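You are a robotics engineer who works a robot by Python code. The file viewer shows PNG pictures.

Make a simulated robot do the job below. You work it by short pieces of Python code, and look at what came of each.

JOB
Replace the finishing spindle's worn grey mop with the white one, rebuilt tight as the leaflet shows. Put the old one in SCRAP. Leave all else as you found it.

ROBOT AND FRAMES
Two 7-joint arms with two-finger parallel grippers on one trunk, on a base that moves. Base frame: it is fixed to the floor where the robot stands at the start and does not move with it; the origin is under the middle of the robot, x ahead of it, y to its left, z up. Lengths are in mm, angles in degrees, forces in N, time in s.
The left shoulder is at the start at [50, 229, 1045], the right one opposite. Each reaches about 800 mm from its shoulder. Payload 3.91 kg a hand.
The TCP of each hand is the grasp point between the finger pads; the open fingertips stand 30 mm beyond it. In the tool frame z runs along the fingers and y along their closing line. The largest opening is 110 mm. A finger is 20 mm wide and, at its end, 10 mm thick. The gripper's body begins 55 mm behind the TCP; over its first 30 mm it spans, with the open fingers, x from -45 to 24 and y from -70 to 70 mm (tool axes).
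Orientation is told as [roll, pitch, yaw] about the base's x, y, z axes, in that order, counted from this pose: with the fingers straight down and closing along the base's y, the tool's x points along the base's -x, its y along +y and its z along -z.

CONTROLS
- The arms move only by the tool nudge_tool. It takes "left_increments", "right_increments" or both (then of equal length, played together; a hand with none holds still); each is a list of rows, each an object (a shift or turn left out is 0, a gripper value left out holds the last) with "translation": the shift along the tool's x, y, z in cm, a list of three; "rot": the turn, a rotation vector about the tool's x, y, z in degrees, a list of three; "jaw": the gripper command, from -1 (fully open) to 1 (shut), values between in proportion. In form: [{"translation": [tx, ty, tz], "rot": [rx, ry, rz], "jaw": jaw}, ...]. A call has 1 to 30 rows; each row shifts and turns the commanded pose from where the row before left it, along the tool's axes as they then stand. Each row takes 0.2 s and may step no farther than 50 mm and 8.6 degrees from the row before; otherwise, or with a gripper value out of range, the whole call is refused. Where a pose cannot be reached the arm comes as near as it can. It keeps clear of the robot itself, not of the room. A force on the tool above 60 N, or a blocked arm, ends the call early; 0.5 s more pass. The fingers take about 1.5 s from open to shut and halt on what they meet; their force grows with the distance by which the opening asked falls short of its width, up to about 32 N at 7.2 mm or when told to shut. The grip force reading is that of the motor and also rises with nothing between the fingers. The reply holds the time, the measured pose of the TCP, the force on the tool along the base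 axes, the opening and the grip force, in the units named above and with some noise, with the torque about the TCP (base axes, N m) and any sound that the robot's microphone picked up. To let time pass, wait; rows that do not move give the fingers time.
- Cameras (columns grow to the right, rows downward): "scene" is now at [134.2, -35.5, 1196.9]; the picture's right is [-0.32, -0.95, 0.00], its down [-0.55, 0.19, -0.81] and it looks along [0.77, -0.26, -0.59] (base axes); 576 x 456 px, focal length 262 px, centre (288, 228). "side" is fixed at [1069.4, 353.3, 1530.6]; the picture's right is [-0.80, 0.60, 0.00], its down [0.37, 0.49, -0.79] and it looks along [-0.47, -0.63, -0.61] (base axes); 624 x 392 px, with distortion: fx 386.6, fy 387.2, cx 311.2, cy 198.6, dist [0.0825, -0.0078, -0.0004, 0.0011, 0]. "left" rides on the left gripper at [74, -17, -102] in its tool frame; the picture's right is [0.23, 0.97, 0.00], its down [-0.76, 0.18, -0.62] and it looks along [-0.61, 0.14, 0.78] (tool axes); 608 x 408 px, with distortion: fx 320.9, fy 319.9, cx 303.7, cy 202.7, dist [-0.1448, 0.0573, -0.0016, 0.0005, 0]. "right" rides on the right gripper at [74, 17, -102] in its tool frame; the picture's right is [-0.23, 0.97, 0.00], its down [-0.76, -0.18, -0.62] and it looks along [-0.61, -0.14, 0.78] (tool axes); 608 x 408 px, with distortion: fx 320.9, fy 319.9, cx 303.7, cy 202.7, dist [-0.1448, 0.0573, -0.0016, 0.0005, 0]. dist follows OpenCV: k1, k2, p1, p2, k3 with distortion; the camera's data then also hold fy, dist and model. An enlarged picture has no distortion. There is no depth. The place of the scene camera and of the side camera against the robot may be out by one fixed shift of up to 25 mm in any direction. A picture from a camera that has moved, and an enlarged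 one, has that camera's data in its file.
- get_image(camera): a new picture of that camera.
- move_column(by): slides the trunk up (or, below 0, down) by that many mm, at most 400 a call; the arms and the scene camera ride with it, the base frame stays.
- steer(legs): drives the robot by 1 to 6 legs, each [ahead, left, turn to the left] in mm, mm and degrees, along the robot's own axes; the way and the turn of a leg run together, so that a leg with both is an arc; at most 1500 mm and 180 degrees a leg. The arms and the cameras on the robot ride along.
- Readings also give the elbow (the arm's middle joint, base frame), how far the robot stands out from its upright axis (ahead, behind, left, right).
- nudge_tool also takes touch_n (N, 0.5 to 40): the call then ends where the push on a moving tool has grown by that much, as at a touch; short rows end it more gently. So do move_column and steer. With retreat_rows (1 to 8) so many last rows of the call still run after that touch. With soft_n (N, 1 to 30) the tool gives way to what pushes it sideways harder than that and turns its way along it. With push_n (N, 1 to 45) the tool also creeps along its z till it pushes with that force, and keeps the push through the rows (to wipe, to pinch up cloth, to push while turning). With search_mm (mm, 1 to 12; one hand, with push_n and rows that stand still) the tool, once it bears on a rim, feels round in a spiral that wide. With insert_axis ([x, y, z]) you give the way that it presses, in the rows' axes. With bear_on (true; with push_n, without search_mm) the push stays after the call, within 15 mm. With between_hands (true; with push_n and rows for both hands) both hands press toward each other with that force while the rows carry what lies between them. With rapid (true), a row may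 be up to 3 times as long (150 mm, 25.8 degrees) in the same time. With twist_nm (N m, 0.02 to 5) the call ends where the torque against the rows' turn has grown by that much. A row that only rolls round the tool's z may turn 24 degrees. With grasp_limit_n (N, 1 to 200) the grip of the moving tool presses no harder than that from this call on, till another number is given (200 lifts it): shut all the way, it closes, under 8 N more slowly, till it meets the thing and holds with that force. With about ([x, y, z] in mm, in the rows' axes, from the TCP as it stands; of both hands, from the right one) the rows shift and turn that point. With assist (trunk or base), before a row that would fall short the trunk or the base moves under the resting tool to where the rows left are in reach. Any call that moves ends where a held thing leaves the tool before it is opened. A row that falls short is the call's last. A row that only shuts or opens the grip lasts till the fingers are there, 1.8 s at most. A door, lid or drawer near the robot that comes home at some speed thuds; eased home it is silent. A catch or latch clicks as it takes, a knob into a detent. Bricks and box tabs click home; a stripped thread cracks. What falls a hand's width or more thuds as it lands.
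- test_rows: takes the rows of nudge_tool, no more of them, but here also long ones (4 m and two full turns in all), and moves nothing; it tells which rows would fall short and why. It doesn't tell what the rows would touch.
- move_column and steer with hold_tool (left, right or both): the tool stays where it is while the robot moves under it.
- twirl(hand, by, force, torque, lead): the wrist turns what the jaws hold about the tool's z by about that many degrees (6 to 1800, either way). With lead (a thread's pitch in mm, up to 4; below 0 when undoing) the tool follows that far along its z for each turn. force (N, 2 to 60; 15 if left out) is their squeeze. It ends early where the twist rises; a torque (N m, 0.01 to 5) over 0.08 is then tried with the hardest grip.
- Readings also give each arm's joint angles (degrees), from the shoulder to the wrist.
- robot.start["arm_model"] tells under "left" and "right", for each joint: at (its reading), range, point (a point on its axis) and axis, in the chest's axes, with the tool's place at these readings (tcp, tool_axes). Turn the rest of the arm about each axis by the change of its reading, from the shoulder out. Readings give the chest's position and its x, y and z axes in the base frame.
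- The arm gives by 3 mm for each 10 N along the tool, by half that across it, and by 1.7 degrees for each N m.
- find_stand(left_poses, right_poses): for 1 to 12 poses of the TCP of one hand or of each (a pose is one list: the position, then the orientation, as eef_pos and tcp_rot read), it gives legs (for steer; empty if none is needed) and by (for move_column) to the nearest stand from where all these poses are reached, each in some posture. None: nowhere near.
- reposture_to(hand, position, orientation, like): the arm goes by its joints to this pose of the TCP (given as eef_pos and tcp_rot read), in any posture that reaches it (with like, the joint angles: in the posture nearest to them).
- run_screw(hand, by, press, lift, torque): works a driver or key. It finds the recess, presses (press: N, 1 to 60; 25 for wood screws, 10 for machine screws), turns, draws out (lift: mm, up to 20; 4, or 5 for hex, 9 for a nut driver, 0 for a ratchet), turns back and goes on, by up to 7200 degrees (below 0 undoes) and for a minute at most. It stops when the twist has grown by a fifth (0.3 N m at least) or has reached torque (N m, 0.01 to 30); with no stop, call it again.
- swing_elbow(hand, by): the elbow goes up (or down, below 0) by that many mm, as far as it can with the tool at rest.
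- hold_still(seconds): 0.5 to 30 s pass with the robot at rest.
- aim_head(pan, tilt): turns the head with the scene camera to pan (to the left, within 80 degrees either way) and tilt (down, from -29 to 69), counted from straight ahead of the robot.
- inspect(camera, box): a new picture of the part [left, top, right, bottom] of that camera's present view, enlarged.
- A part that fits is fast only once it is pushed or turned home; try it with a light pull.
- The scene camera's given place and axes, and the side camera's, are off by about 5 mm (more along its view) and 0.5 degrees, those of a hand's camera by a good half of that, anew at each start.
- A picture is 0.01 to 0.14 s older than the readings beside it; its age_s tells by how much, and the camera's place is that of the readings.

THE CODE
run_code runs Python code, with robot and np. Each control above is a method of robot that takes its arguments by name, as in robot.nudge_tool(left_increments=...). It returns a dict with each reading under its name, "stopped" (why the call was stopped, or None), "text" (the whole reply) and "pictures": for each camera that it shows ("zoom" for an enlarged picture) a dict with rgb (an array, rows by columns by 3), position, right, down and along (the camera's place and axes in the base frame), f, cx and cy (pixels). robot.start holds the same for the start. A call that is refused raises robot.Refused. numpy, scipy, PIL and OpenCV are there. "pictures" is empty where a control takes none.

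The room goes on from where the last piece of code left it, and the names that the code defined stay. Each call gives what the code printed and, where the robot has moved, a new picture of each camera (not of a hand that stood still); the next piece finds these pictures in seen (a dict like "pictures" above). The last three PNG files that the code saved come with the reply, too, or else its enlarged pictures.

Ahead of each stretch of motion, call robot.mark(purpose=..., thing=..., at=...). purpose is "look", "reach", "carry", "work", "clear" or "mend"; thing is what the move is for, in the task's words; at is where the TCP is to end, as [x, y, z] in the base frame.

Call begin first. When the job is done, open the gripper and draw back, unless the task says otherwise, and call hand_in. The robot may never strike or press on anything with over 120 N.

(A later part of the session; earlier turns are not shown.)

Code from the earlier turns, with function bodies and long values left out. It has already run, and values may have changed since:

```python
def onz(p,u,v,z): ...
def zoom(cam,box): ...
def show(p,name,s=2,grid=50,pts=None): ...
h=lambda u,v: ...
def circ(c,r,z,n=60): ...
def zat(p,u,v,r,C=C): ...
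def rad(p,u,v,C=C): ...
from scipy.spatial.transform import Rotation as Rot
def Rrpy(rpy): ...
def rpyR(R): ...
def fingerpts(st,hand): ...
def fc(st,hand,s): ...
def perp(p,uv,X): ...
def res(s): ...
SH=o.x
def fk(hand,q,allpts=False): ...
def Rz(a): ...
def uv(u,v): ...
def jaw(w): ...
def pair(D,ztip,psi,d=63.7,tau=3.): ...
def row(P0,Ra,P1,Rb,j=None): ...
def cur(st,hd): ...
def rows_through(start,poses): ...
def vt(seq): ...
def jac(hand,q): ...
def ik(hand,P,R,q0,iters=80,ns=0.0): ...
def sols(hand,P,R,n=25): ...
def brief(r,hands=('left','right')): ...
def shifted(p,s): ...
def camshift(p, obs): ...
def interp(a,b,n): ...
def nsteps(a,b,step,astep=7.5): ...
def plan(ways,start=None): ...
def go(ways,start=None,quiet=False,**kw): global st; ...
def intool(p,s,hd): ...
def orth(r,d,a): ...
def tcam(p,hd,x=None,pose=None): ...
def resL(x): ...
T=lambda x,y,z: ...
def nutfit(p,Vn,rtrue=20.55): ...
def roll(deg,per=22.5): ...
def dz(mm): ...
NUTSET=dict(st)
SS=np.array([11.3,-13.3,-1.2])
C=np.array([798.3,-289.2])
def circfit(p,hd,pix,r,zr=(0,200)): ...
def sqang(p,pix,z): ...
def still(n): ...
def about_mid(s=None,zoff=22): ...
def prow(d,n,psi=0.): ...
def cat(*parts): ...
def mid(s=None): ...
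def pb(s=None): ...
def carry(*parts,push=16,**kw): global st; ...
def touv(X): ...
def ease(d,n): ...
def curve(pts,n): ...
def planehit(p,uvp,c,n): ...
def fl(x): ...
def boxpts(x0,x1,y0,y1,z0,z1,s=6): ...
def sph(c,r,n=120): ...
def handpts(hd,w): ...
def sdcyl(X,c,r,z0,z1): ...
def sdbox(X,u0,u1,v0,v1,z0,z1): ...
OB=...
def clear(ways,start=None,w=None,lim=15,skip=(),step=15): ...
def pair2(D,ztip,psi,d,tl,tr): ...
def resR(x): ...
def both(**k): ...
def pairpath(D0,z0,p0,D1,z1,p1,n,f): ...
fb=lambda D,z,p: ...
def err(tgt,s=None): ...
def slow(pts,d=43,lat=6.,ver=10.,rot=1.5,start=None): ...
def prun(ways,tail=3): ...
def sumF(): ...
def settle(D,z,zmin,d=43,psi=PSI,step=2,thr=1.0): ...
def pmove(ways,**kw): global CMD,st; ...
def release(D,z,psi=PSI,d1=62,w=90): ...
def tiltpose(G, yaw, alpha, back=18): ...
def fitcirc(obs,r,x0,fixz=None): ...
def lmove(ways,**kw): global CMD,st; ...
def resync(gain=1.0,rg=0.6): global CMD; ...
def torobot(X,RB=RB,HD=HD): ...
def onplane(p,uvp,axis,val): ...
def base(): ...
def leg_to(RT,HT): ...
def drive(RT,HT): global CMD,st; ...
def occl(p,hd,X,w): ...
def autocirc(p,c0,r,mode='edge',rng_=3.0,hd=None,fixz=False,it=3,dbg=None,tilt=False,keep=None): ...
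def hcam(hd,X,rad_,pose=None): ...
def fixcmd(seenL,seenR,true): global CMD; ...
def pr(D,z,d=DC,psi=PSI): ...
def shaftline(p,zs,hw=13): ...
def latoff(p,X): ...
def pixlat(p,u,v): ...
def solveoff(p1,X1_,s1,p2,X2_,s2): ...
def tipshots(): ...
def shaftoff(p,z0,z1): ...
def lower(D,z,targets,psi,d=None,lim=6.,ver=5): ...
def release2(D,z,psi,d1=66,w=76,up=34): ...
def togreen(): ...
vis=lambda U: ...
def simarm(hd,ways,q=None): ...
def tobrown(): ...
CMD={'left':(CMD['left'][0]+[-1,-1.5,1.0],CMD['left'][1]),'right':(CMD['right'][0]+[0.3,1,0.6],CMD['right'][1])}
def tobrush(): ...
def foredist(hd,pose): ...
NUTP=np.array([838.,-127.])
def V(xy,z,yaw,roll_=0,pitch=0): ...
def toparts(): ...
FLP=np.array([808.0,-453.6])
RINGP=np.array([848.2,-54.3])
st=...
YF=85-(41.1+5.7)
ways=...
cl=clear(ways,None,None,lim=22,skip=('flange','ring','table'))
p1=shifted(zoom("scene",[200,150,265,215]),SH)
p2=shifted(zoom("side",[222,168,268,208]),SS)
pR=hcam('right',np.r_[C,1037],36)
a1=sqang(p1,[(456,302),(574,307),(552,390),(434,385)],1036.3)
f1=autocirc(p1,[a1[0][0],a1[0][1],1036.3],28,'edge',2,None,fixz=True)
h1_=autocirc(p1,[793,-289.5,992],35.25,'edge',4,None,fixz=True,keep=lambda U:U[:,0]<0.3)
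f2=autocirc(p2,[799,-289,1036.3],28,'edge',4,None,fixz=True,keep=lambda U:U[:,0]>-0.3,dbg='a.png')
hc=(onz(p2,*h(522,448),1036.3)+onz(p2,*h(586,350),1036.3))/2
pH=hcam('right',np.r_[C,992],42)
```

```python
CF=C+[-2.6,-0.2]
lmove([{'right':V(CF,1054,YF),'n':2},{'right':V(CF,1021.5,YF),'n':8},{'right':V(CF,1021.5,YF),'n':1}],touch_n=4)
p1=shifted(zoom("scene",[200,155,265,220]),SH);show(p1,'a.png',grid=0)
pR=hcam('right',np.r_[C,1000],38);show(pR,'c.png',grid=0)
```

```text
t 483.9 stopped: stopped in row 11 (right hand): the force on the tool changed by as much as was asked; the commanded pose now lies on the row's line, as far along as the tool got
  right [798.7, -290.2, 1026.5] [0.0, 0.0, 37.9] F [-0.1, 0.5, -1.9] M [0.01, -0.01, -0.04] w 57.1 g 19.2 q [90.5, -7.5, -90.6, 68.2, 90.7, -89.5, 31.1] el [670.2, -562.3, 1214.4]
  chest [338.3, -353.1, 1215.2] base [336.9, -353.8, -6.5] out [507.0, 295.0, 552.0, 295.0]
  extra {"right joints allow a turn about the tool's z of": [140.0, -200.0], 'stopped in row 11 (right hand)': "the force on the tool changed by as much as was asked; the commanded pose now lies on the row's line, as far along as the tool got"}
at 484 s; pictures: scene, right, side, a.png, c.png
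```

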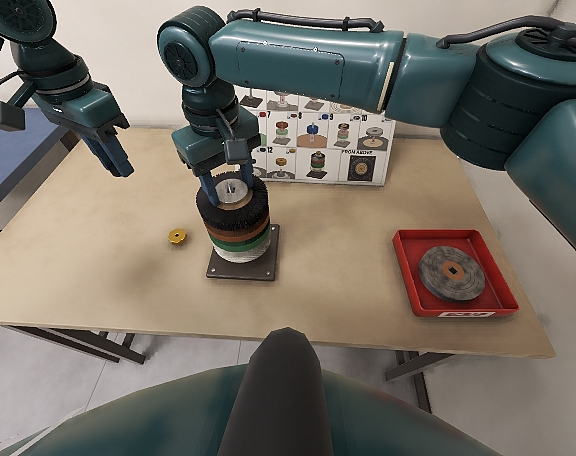

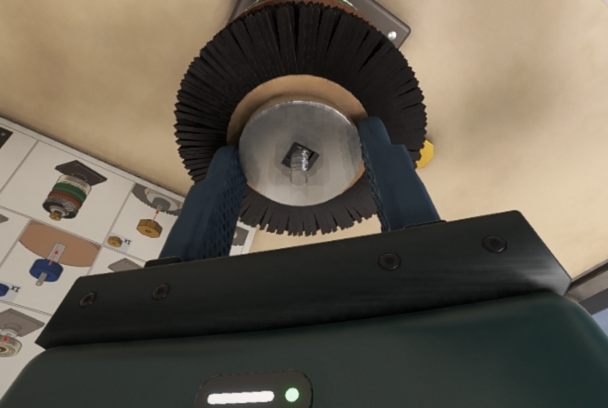

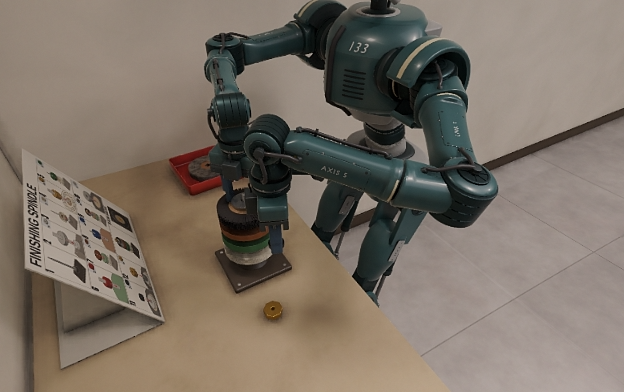

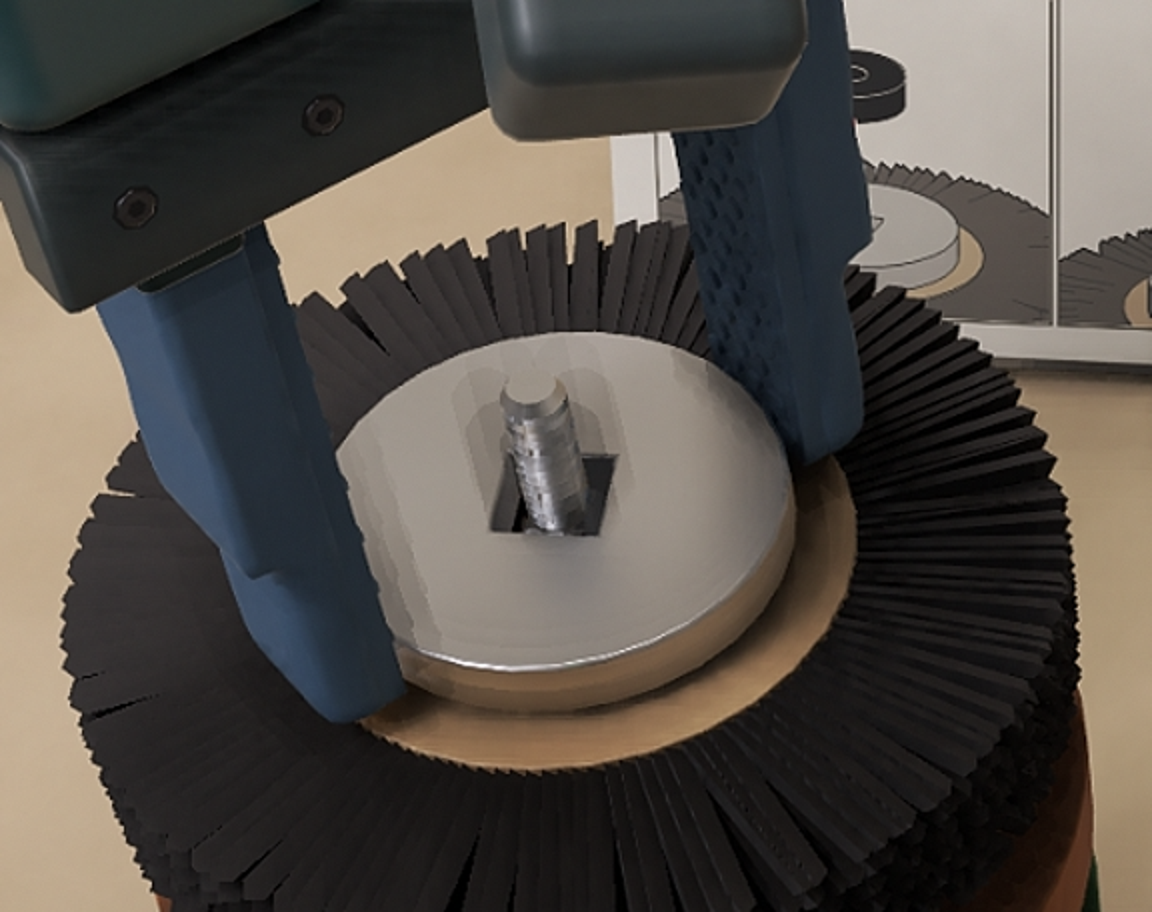

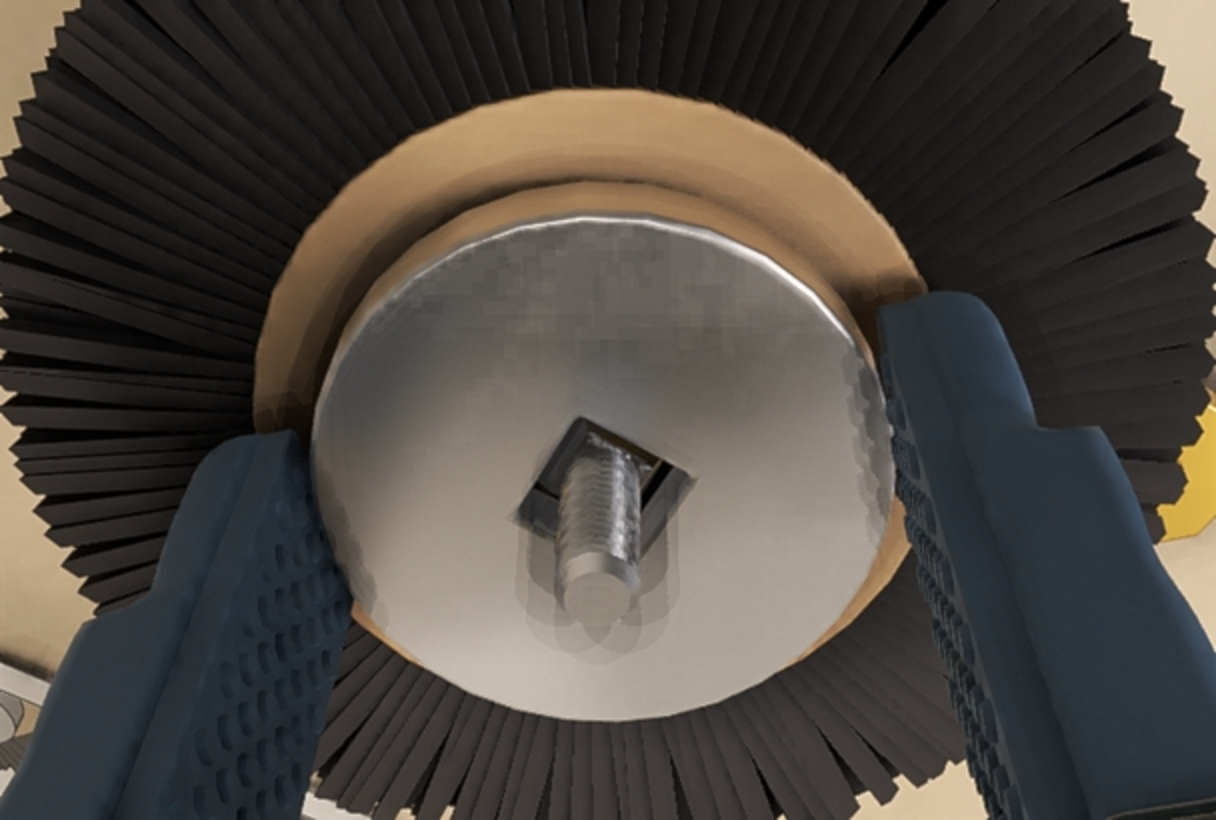

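```python
P,R=CMD['right']
lmove([{'right':(P+[0,0,-3.6],R),'n':1},{'right':(P+[0,0,-3.6],R),'n':3}])
p1=shifted(zoom("scene",[205,165,260,215]),SH);show(p1,'a.png',grid=0)
```

```text
t 484.8 stopped: None
  right [796.1, -289.5, 1023.7] [0.0, 0.0, 37.9] F [-0.3, 0.0, 2.6] M [-0.03, 0.03, -0.03] w 57.1 g 18.7 q [90.3, -7.5, -90.7, 68.2, 90.6, -89.4, 31.1] el [671.3, -564.7, 1217.3]
  chest [338.0, -353.2, 1215.3] base [336.9, -353.8, -6.5] out [506.0, 295.0, 552.0, 295.0]
  extra {'left_mean force': [0.2, 0.03, -0.17], 'right_mean force': [-0.29, -0.29, 3.16], "right joints allow a turn about the tool's z of": [140.0, -200.0]}
at 485 s; pictures: scene, side, a.png
```

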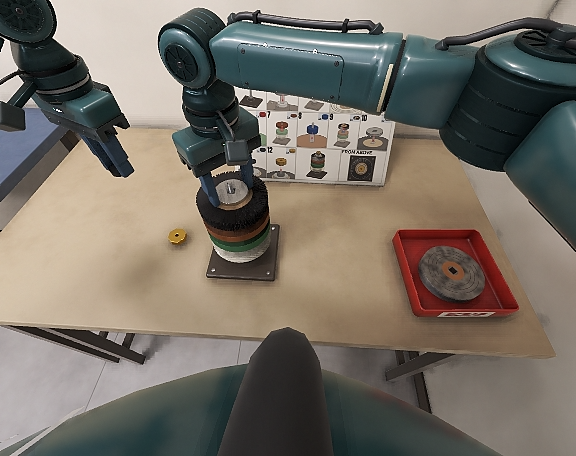

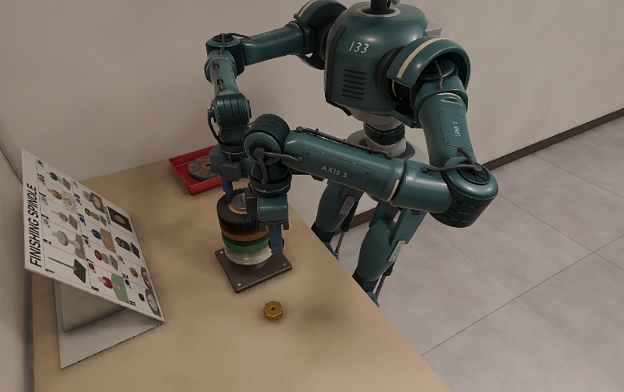

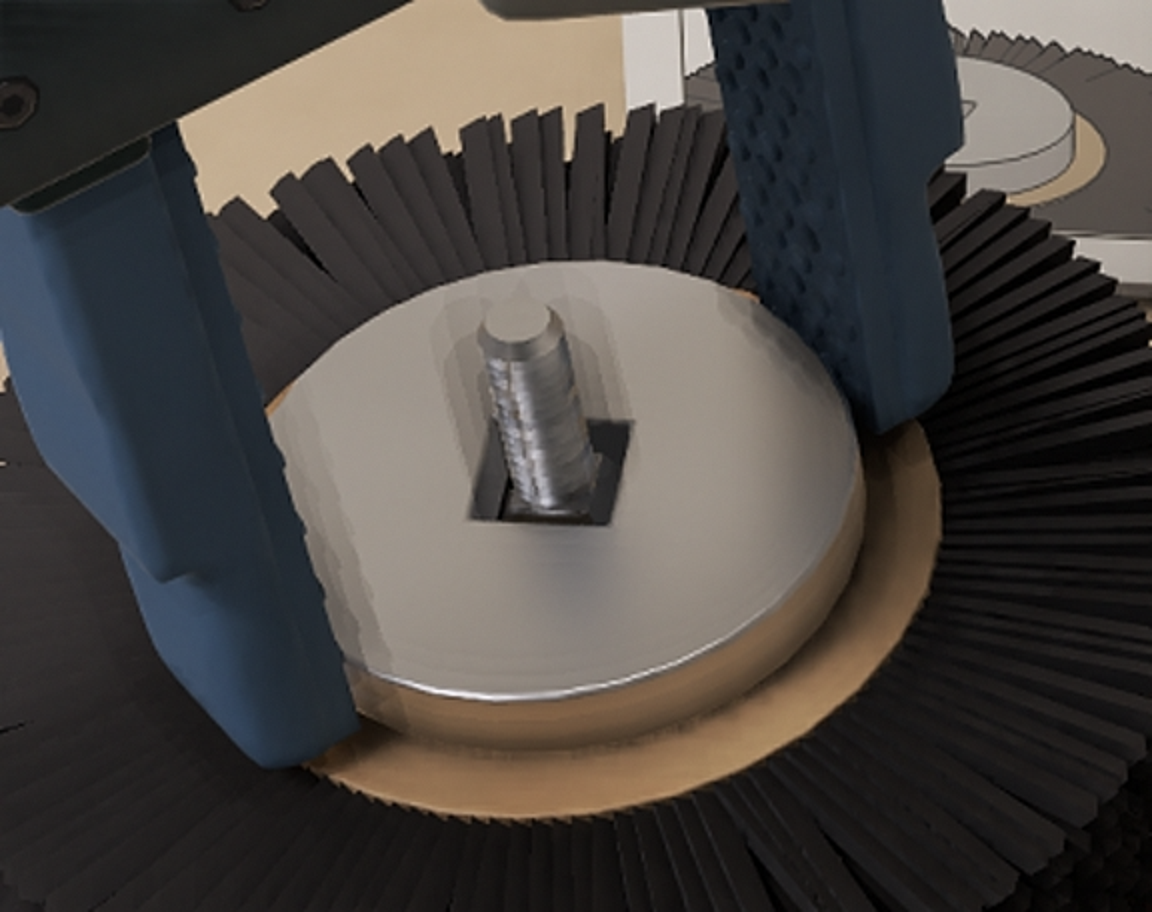

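```python
P,R=CMD['right'];PARK=V(uv(-45,-235),1075,62)
ways=[{'right':(P+[0,0,1],R),'n':3,'w':{'right':76}},{'right':(P+[0,0,42],R),'n':2},
      {'right':V(uv(-12,-90),1078,46),'left':V(uv(10,150),1064,-30),'n':3},{'right':V(uv(-35,-190),1077,56),'left':V(uv(4,60),1066,-30),'n':3},
      {'right':PARK,'left':V(C+[1.5,8],1065,-30),'n':2},{'right':PARK,'left':V(C+[1.5,-1.5],1059,-30),'n':2},{'right':PARK,'left':V(C+[1.5,-1.5],1059,-30),'n':1}]
print(clear(ways[1:],None,None,lim=14,skip=('flange','ring','table')))
robot.mark(purpose="clear",thing="grey flange",at=list(PARK[0]))
lmove(ways[:2],grasp_limit_n=20)
robot.mark(purpose="carry",thing="black ring",at=[C[0],C[1],1032])
lmove(ways[2:]);err(CMD)
p1=shifted(zoom("scene",[205,155,260,215]),SH);show(p1,'a.png',grid=0)
p2=shifted(zoom("side",[222,168,268,208]),SS);show(p2,'b.png',grid=0)
pL=hcam('left',np.r_[C,1012],38);show(pL,'c.png',grid=0)
```

```text
{('left', 'finger', 'shaft'): (10.1, 5)}
t 487.3 stopped: None
  right [797.3, -289.0, 1062.2] [0.0, 0.0, 37.9] F [0.8, -0.7, 0.4] M [0.0, -0.01, 0.0] w 76.0 g 0.0 q [93.6, -7.8, -87.4, 67.5, 92.5, -93.3, 30.9] el [668.8, -563.5, 1235.6]
  chest [338.1, -353.1, 1215.2] base [336.9, -353.8, -6.5] out [507.0, 295.0, 552.0, 295.0]
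  extra {"right joints allow a turn about the tool's z of": [140.0, -200.0]}
t 489.7 stopped: None
  left [797.9, -289.8, 1058.0] [-0.3, 0.2, -30.0] F [0.4, -0.4, -0.8] M [-0.01, -0.01, -0.02] w 27.2 g 18.9 q [83.3, 33.0, -75.2, 101.7, 87.1, -101.9, 44.5] el [700.8, -13.2, 1186.4]
  right [726.6, -523.4, 1073.3] [-0.1, 0.0, 61.8] F [-0.3, -0.4, 0.0] M [0.0, -0.02, -0.01] w 76.0 g 0.0 q [93.7, 38.1, -85.0, 112.0, 95.3, -95.6, 6.0] el [595.4, -790.5, 1232.5]
  chest [338.1, -353.4, 1214.7] base [336.9, -353.9, -6.5] out [497.0, 295.0, 446.0, 465.0]
  extra {"left joints allow a turn about the tool's z of": [210.0, -130.0], "right joints allow a turn about the tool's z of": [170.0, -170.0]}
  err left [-1.9  0.9 -1. ] [-0.2  0.3  0. ]
  err right [-1.6 -5.4 -1.7] [-0.  -0.1 -0.2]
at 490 s; pictures: scene, right, left, side, a.png, b.png, c.png
```

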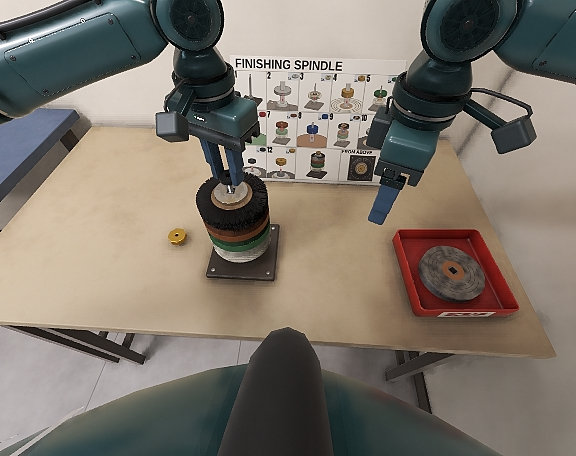

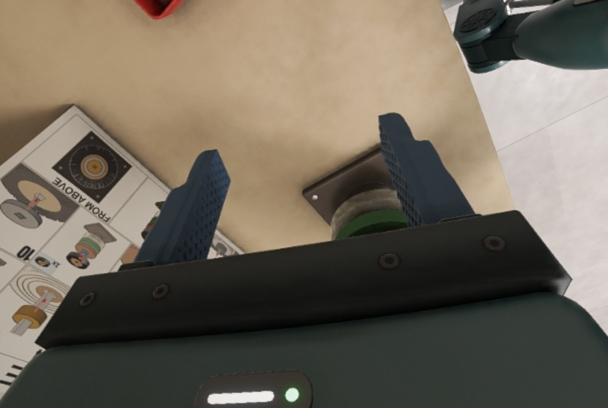

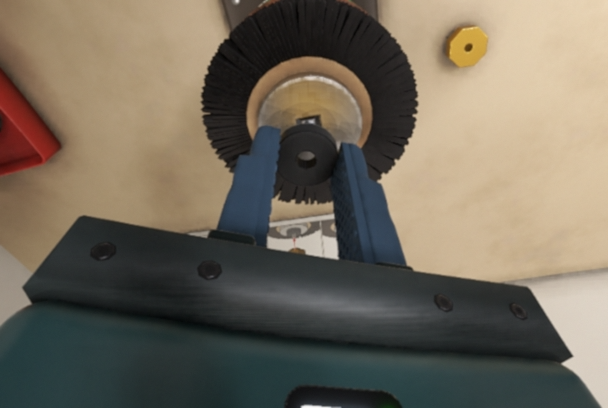

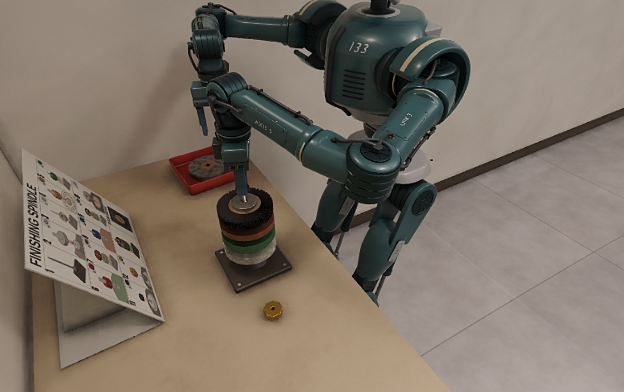

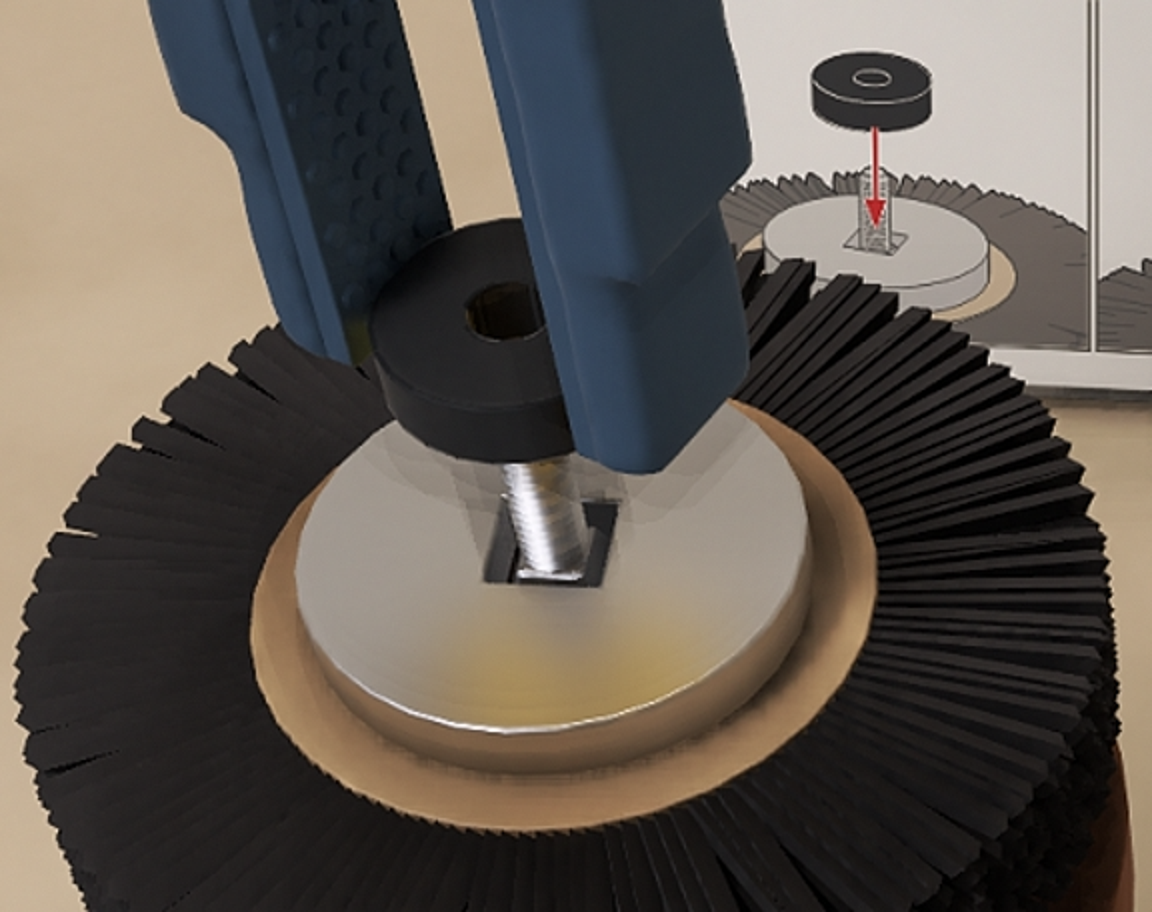

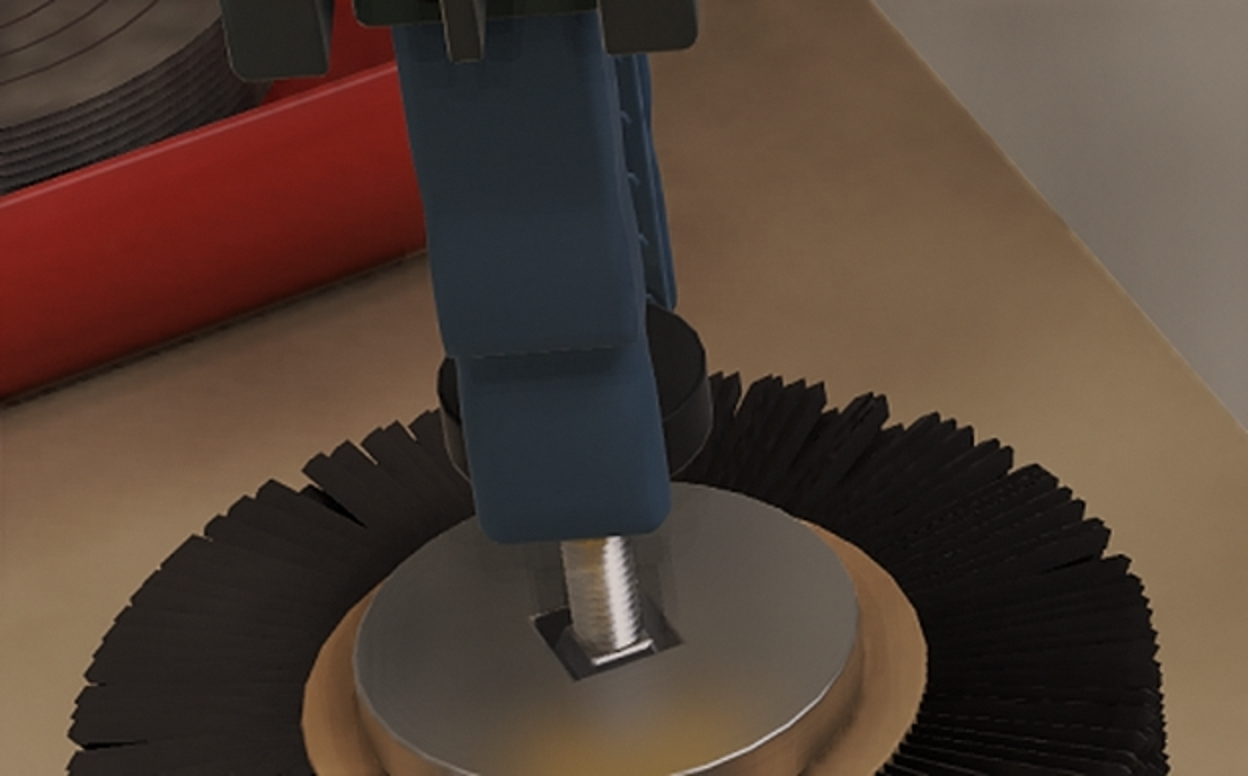

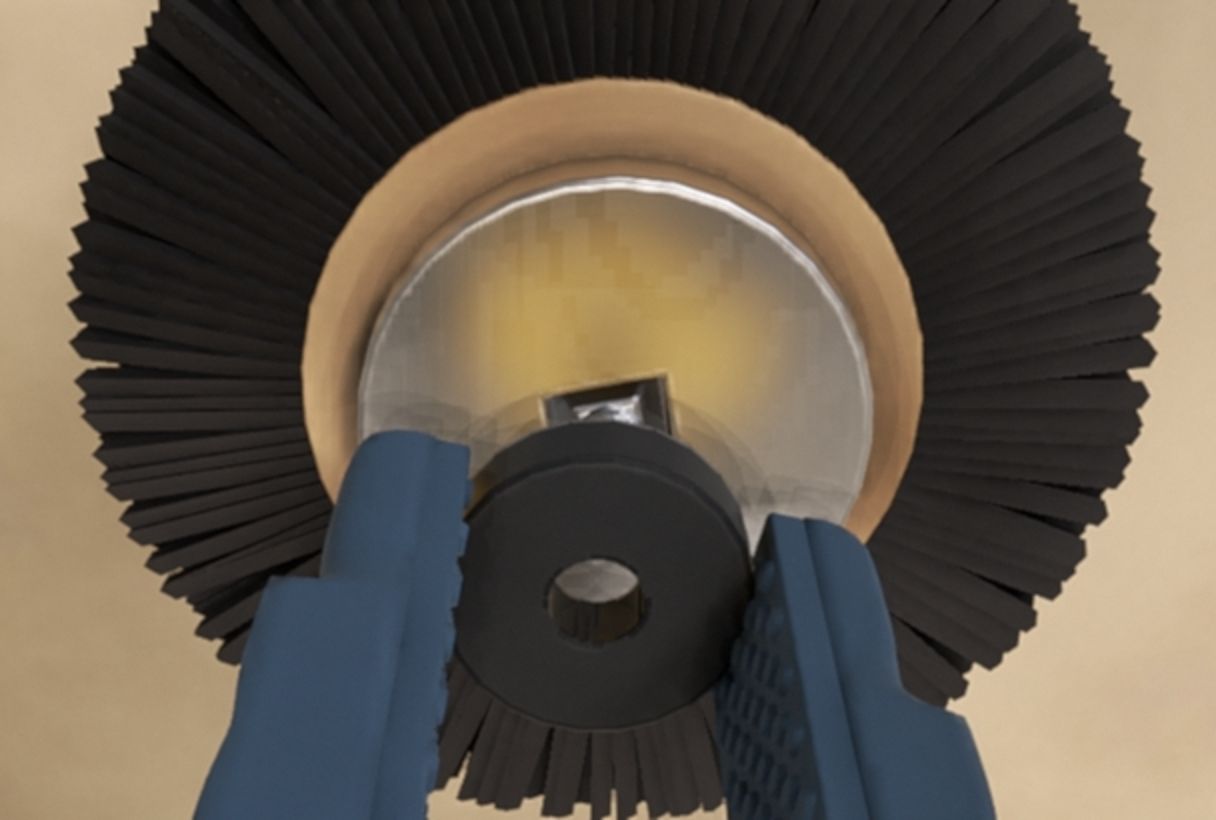

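```python
def lo(p,u_,v_,z_): return latoff(p,onz(p,*h(u_,v_),z_))[1]
print('scene ring',lo(p1,507,311,1034),'thread',lo(p1,537,467,1014),lo(p1,552,560,999), 'side ring',lo(p2,572.5,367,1034),'thread',lo(p2,596,543,1011),lo(p2,607,635,999))
sa_=shaftoff;X1_=onz(p1,*h(507,311),1034);X2_=onz(p2,*h(572.5,367),1034)
off=solveoff(p1,X1_,(lo(p1,537,467,1014)+lo(p1,552,560,999))/2,p2,X2_,(lo(p2,596,543,1011)+lo(p2,607,635,999))/2);print(off)
print('hand ring',autocirc(pL,[799,-290,1035],14.5,'edge',3,None,fixz=True),onz(pL,*h(597,601),1035),'flange',autocirc(pL,[800,-290,1000.7],28,'edge',3,None,fixz=True,keep=lambda U:U@(CMD['left'][1][:,0])>0),'hub',autocirc(pL,[800,-290,993],35.25,'edge',3,None,fixz=True,keep=lambda U:U@(CMD['left'][1][:,0])>0))
```

```text
scene ring 0.4973398646199921 thread -0.4204630877636991 -1.3224279496623117 side ring 0.21306948050378738 thread 0.17932864258559028 0.018260197441891595
[-0.86 -1.63]
hand ring (array([ 800.4, -290.7, 1035. ]), 70, 114) [ 800.08949433 -291.00344525 1035.        ] flange (array([ 801.1, -288.9, 1000.7]), 42, 60) hub (array([ 800.7, -289.3,  993. ]), 60, 60)
at 490 s; pictures: none, as the robot has not moved
```

```python
CR=CMD['left'][0][:2]+[0.7,1.5]
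lmove([{'left':V(CR,1056,-30),'n':2},{'left':V(CR,1035,-30),'n':6},{'left':V(CR,1035,-30),'n':1}],touch_n=5)
if not st['stopped']:
    lmove([{'left':V(CR,1032.3,-30),'n':1},{'left':V(CR,1032.3,-30),'n':3}])
p1=shifted(zoom("scene",[205,160,260,215]),SH);show(p1,'a.png',grid=0)
pL=hcam('left',np.r_[C,1005],32);show(pL,'c.png',grid=0)
```

```text
t 491.7 stopped: None
  left [798.2, -287.6, 1034.2] [-0.4, 0.2, -29.9] F [0.6, -0.1, 0.1] M [-0.04, 0.0, 0.01] w 27.2 g 18.3 q [80.7, 33.6, -76.5, 102.1, 84.5, -99.6, 44.0] el [698.6, -8.7, 1172.1]
  chest [338.2, -353.2, 1214.7] base [336.9, -353.8, -6.5] out [497.0, 295.0, 449.0, 464.0]
  extra {"left joints allow a turn about the tool's z of": [210.0, -130.0]}
t 492.6 stopped: None
  left [798.6, -287.8, 1032.5] [-0.4, 0.2, -29.9] F [0.5, 0.0, -0.6] M [0.03, 0.02, 0.0] w 27.2 g 18.8 q [80.5, 33.6, -76.6, 102.0, 84.3, -99.4, 43.8] el [696.2, -7.4, 1173.0]
  chest [338.2, -353.1, 1214.7] base [336.9, -353.8, -6.5] out [497.0, 295.0, 449.0, 464.0]
  extra {'left_mean force': [0.06, -0.02, -0.15], 'right_mean force': [-0.36, -0.03, 0.13], "left joints allow a turn about the tool's z of": [210.0, -130.0]}
at 493 s; pictures: scene, left, side, a.png, c.png
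```

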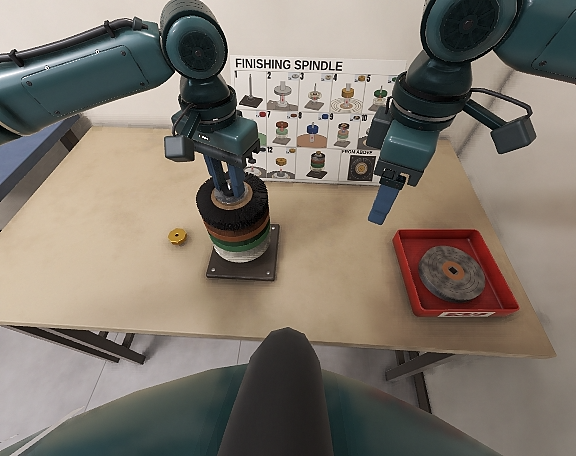

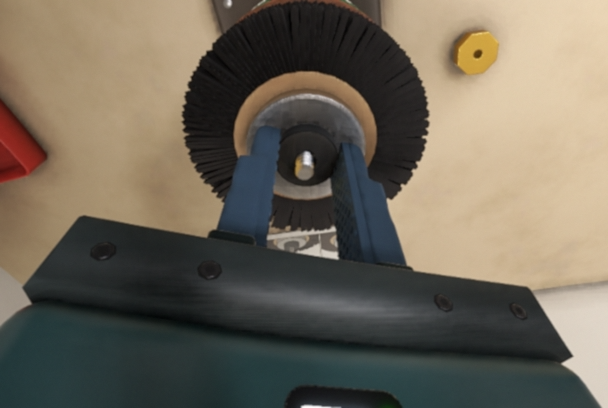

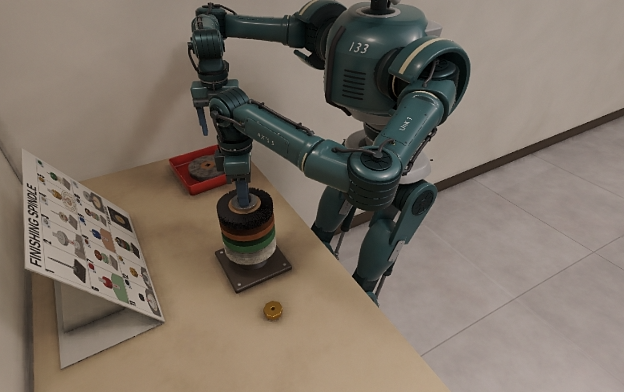

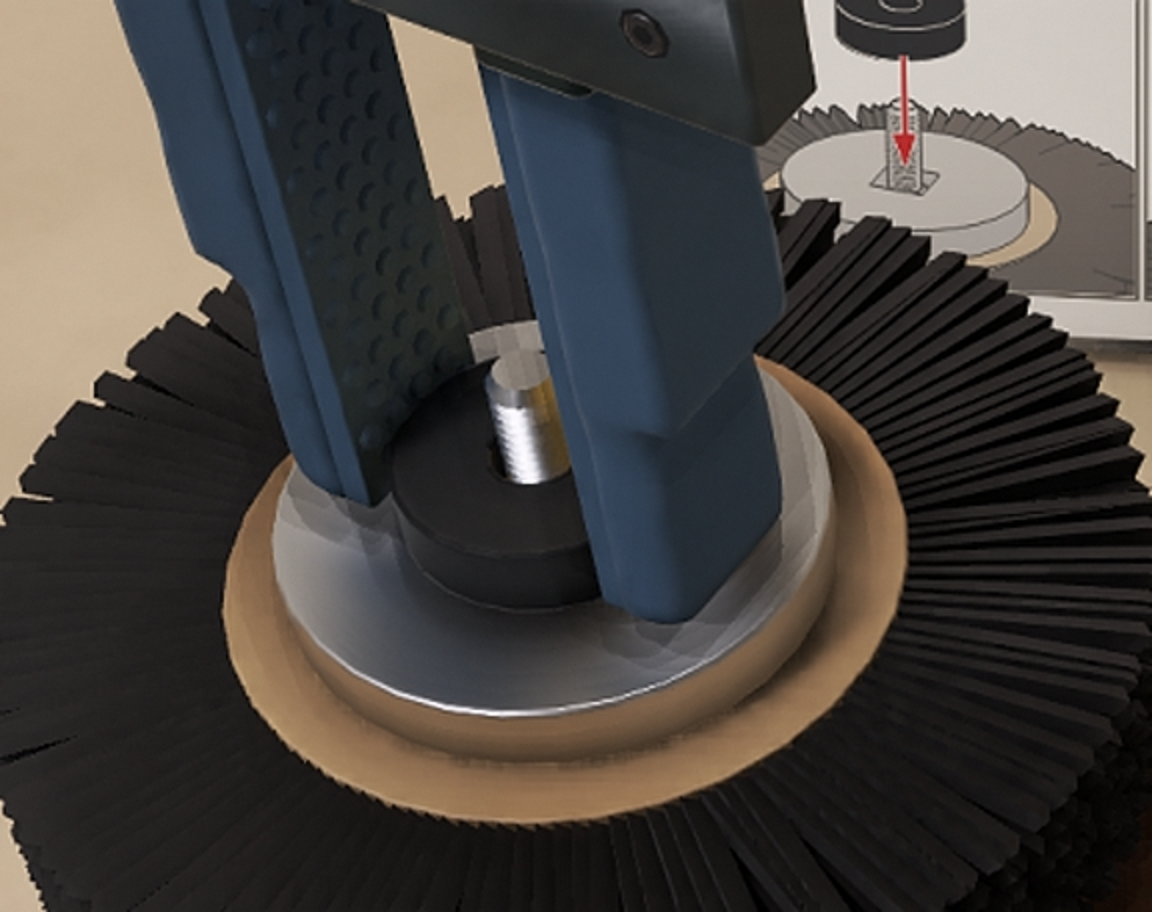

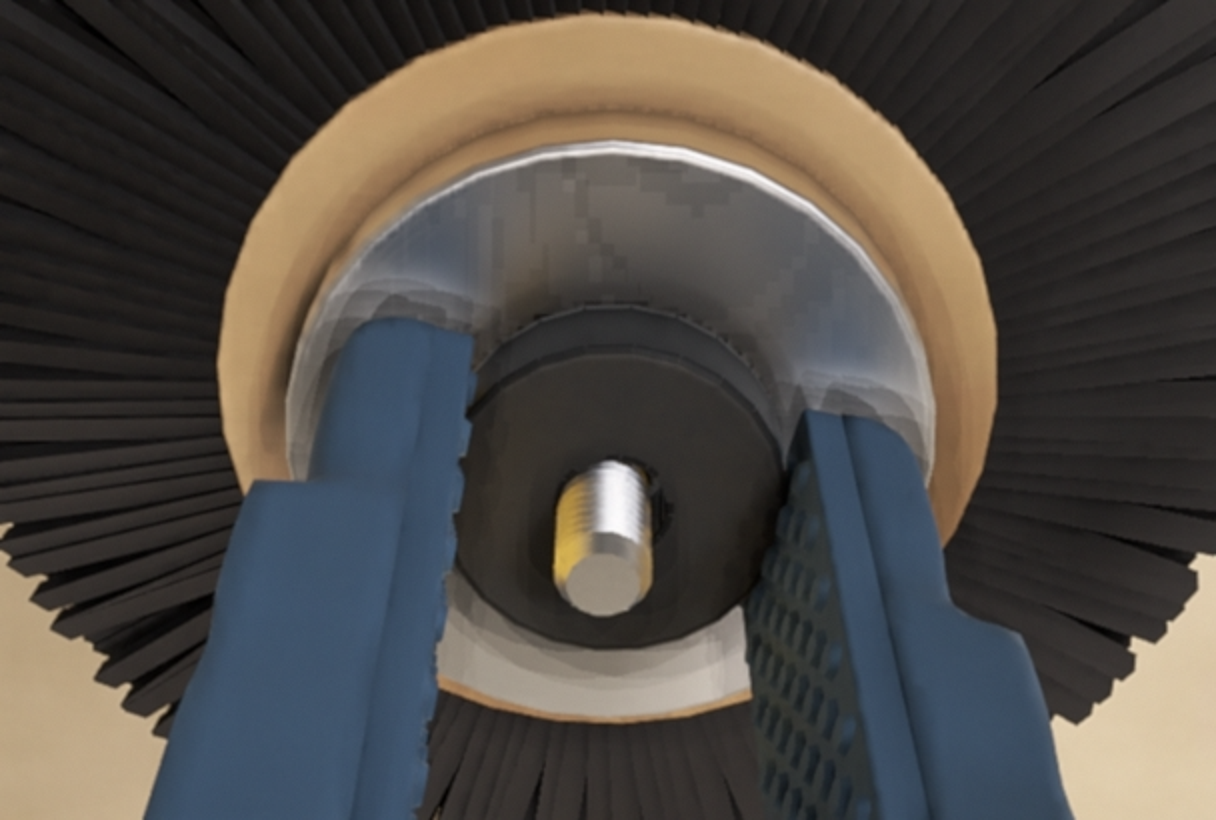

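```python
P,R=CMD['left'];YN=-6.2
ways=[{'left':(P,R),'n':2,'w':{'left':50}},{'left':(P+[0,0,12],R),'n':1},{'left':(P+[1,4,34],R),'n':1},
      {'left':V(uv(10,70),1066,-22),'n':2,'w':{'left':54}},{'left':V(uv(22,140),1030,-12),'n':2},{'left':V(uv(24,166),950,YN),'n':3},{'left':V(NUTP,890,YN),'n':2},{'left':V(NUTP,866,YN),'n':1},{'left':V(NUTP,866,YN),'n':1}]
OB['ring']=lambda X:sdcyl(X,C,15,1000,1008.5);OB['flange']=lambda X:sdcyl(X,C,28.5,992,1000)
print(clear(ways[2:]+[{'left':V(NUTP,835,YN)}],{'left':ways[1]['left']},54,lim=25,skip=('table','nut')))
robot.mark(purpose="clear",thing="black ring",at=list(P+[0,0,34]))
lmove(ways[:3])
robot.mark(purpose="reach",thing="brass nut",at=[NUTP[0],NUTP[1],835])
lmove(ways[3:]);err({'left':CMD['left']})
pL=hcam('left',np.r_[NUTP,819],30);show(pL,'c.png',grid=0)
p1=shifted(zoom("scene",[205,160,260,215]),SH);show(p1,'a.png',grid=0)
p2=shifted(zoom("side",[205,180,290,275]),SS);show(p2,'b.png',grid=0)
```

```text
{('left', 'finger', 'shaft'): (16.1, 1), ('left', 'finger', 'ring'): (19.0, 0)}
t 494.3 stopped: None
  left [799.1, -283.5, 1067.1] [-0.3, 0.2, -29.8] F [-0.2, -0.3, -0.8] M [-0.02, 0.02, -0.02] w 50.0 g 0.1 q [83.6, 33.7, -74.1, 101.8, 87.7, -103.0, 44.0] el [701.9, -11.5, 1192.2]
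  chest [338.2, -353.1, 1214.7] base [336.9, -353.8, -6.5] out [497.0, 295.0, 451.0, 464.0]
  extra {"left joints allow a turn about the tool's z of": [210.0, -130.0]}
t 496.9 stopped: None
  left [835.1, -127.8, 863.3] [-0.5, 0.5, -6.2] F [-0.5, 0.0, 0.3] M [0.01, 0.02, -0.01] w 54.2 g 0.0 q [63.0, 52.1, -81.3, 92.7, 73.5, -78.2, 41.6] el [626.7, 77.4, 1123.5]
  chest [339.5, -353.7, 1213.6] base [336.9, -353.8, -6.5] out [516.0, 295.0, 527.0, 464.0]
  extra {"left joints allow a turn about the tool's z of": [210.0, -130.0]}
  err left [-2.9 -0.8 -2.7] [-0.4  0.6  0. ]
at 497 s; pictures: scene, left, side, c.png, a.png, b.png
```

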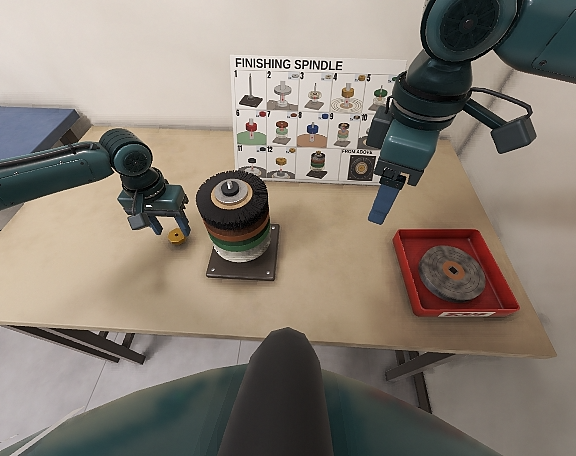

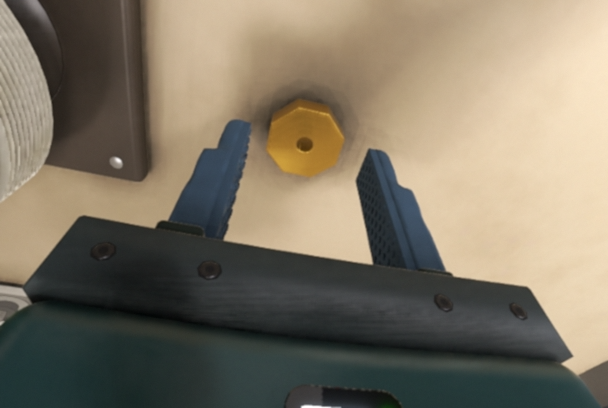

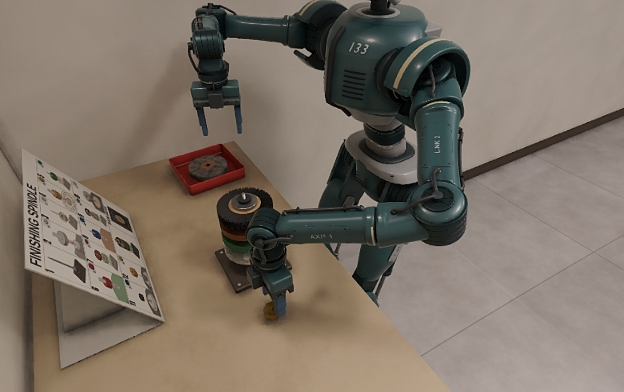

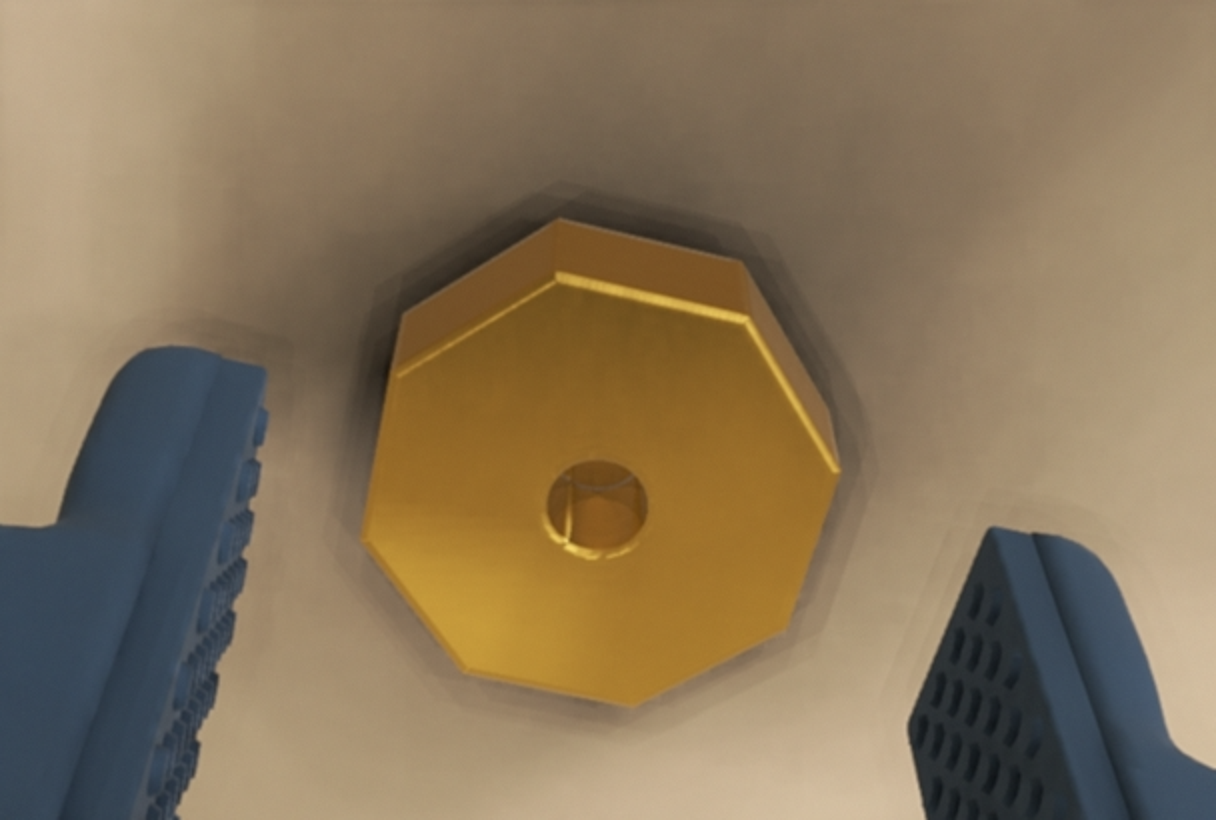

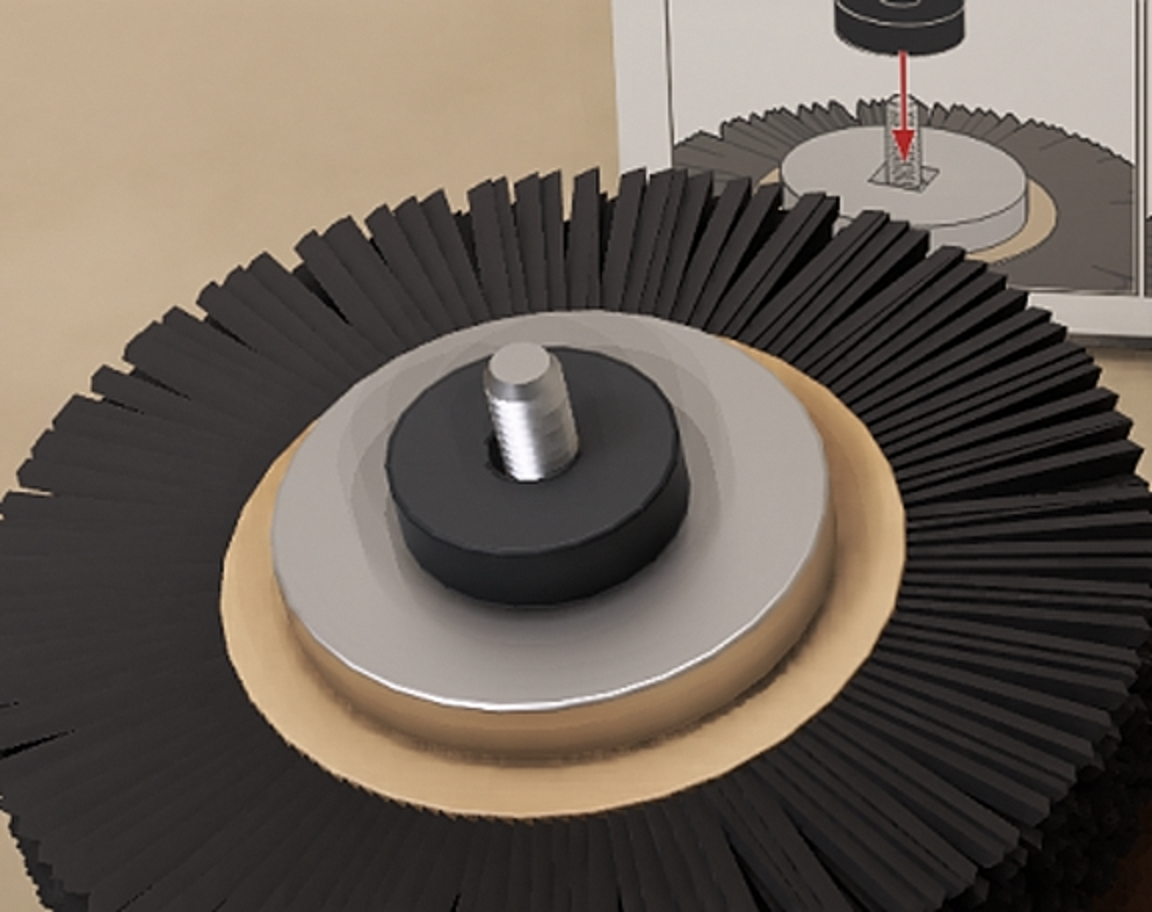

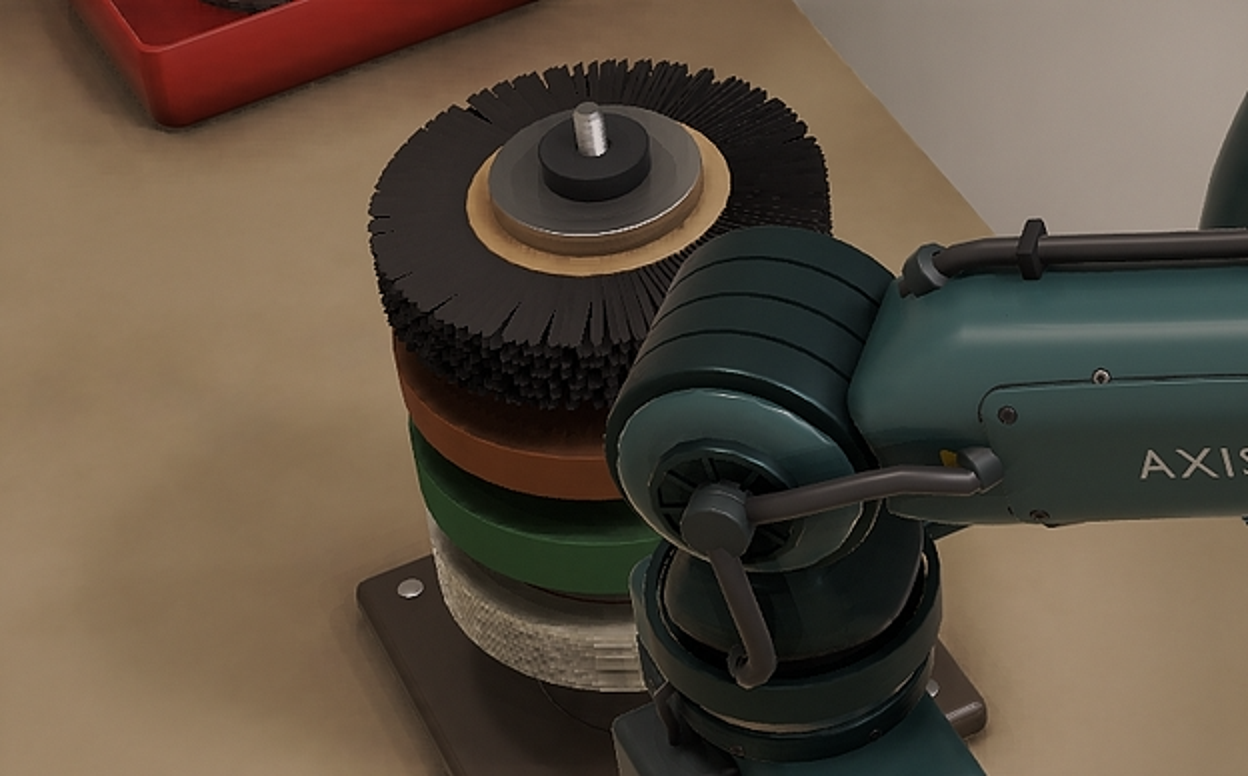

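```python
cn,an=nutfit(pL,[(557,273),(749,317),(840,471),(787,630),(635,708),(463,671),(362,541),(395,374)]);print(cn,an)
P,R=cur(st,'left');print('nut top in base',P+R@cn,'NUTSET',NUTSET['left_eef_pos'])
Rm=Rot.from_rotvec([-0.35,0.5,0],degrees=True).as_matrix()@CMD['left'][1]
CMD['left']=(P,Rm);Xn=P+Rm@cn;print(Xn)
```

```text
[-4.28  0.2  45.5 ] 0.1
nut top in base [ 838.93878615 -128.41525003  817.76437012] NUTSET [837.8, -127.5, 836.6]
[ 838.97935528 -128.34145455  817.76687108]
at 497 s; pictures: none, as the robot has not moved
```

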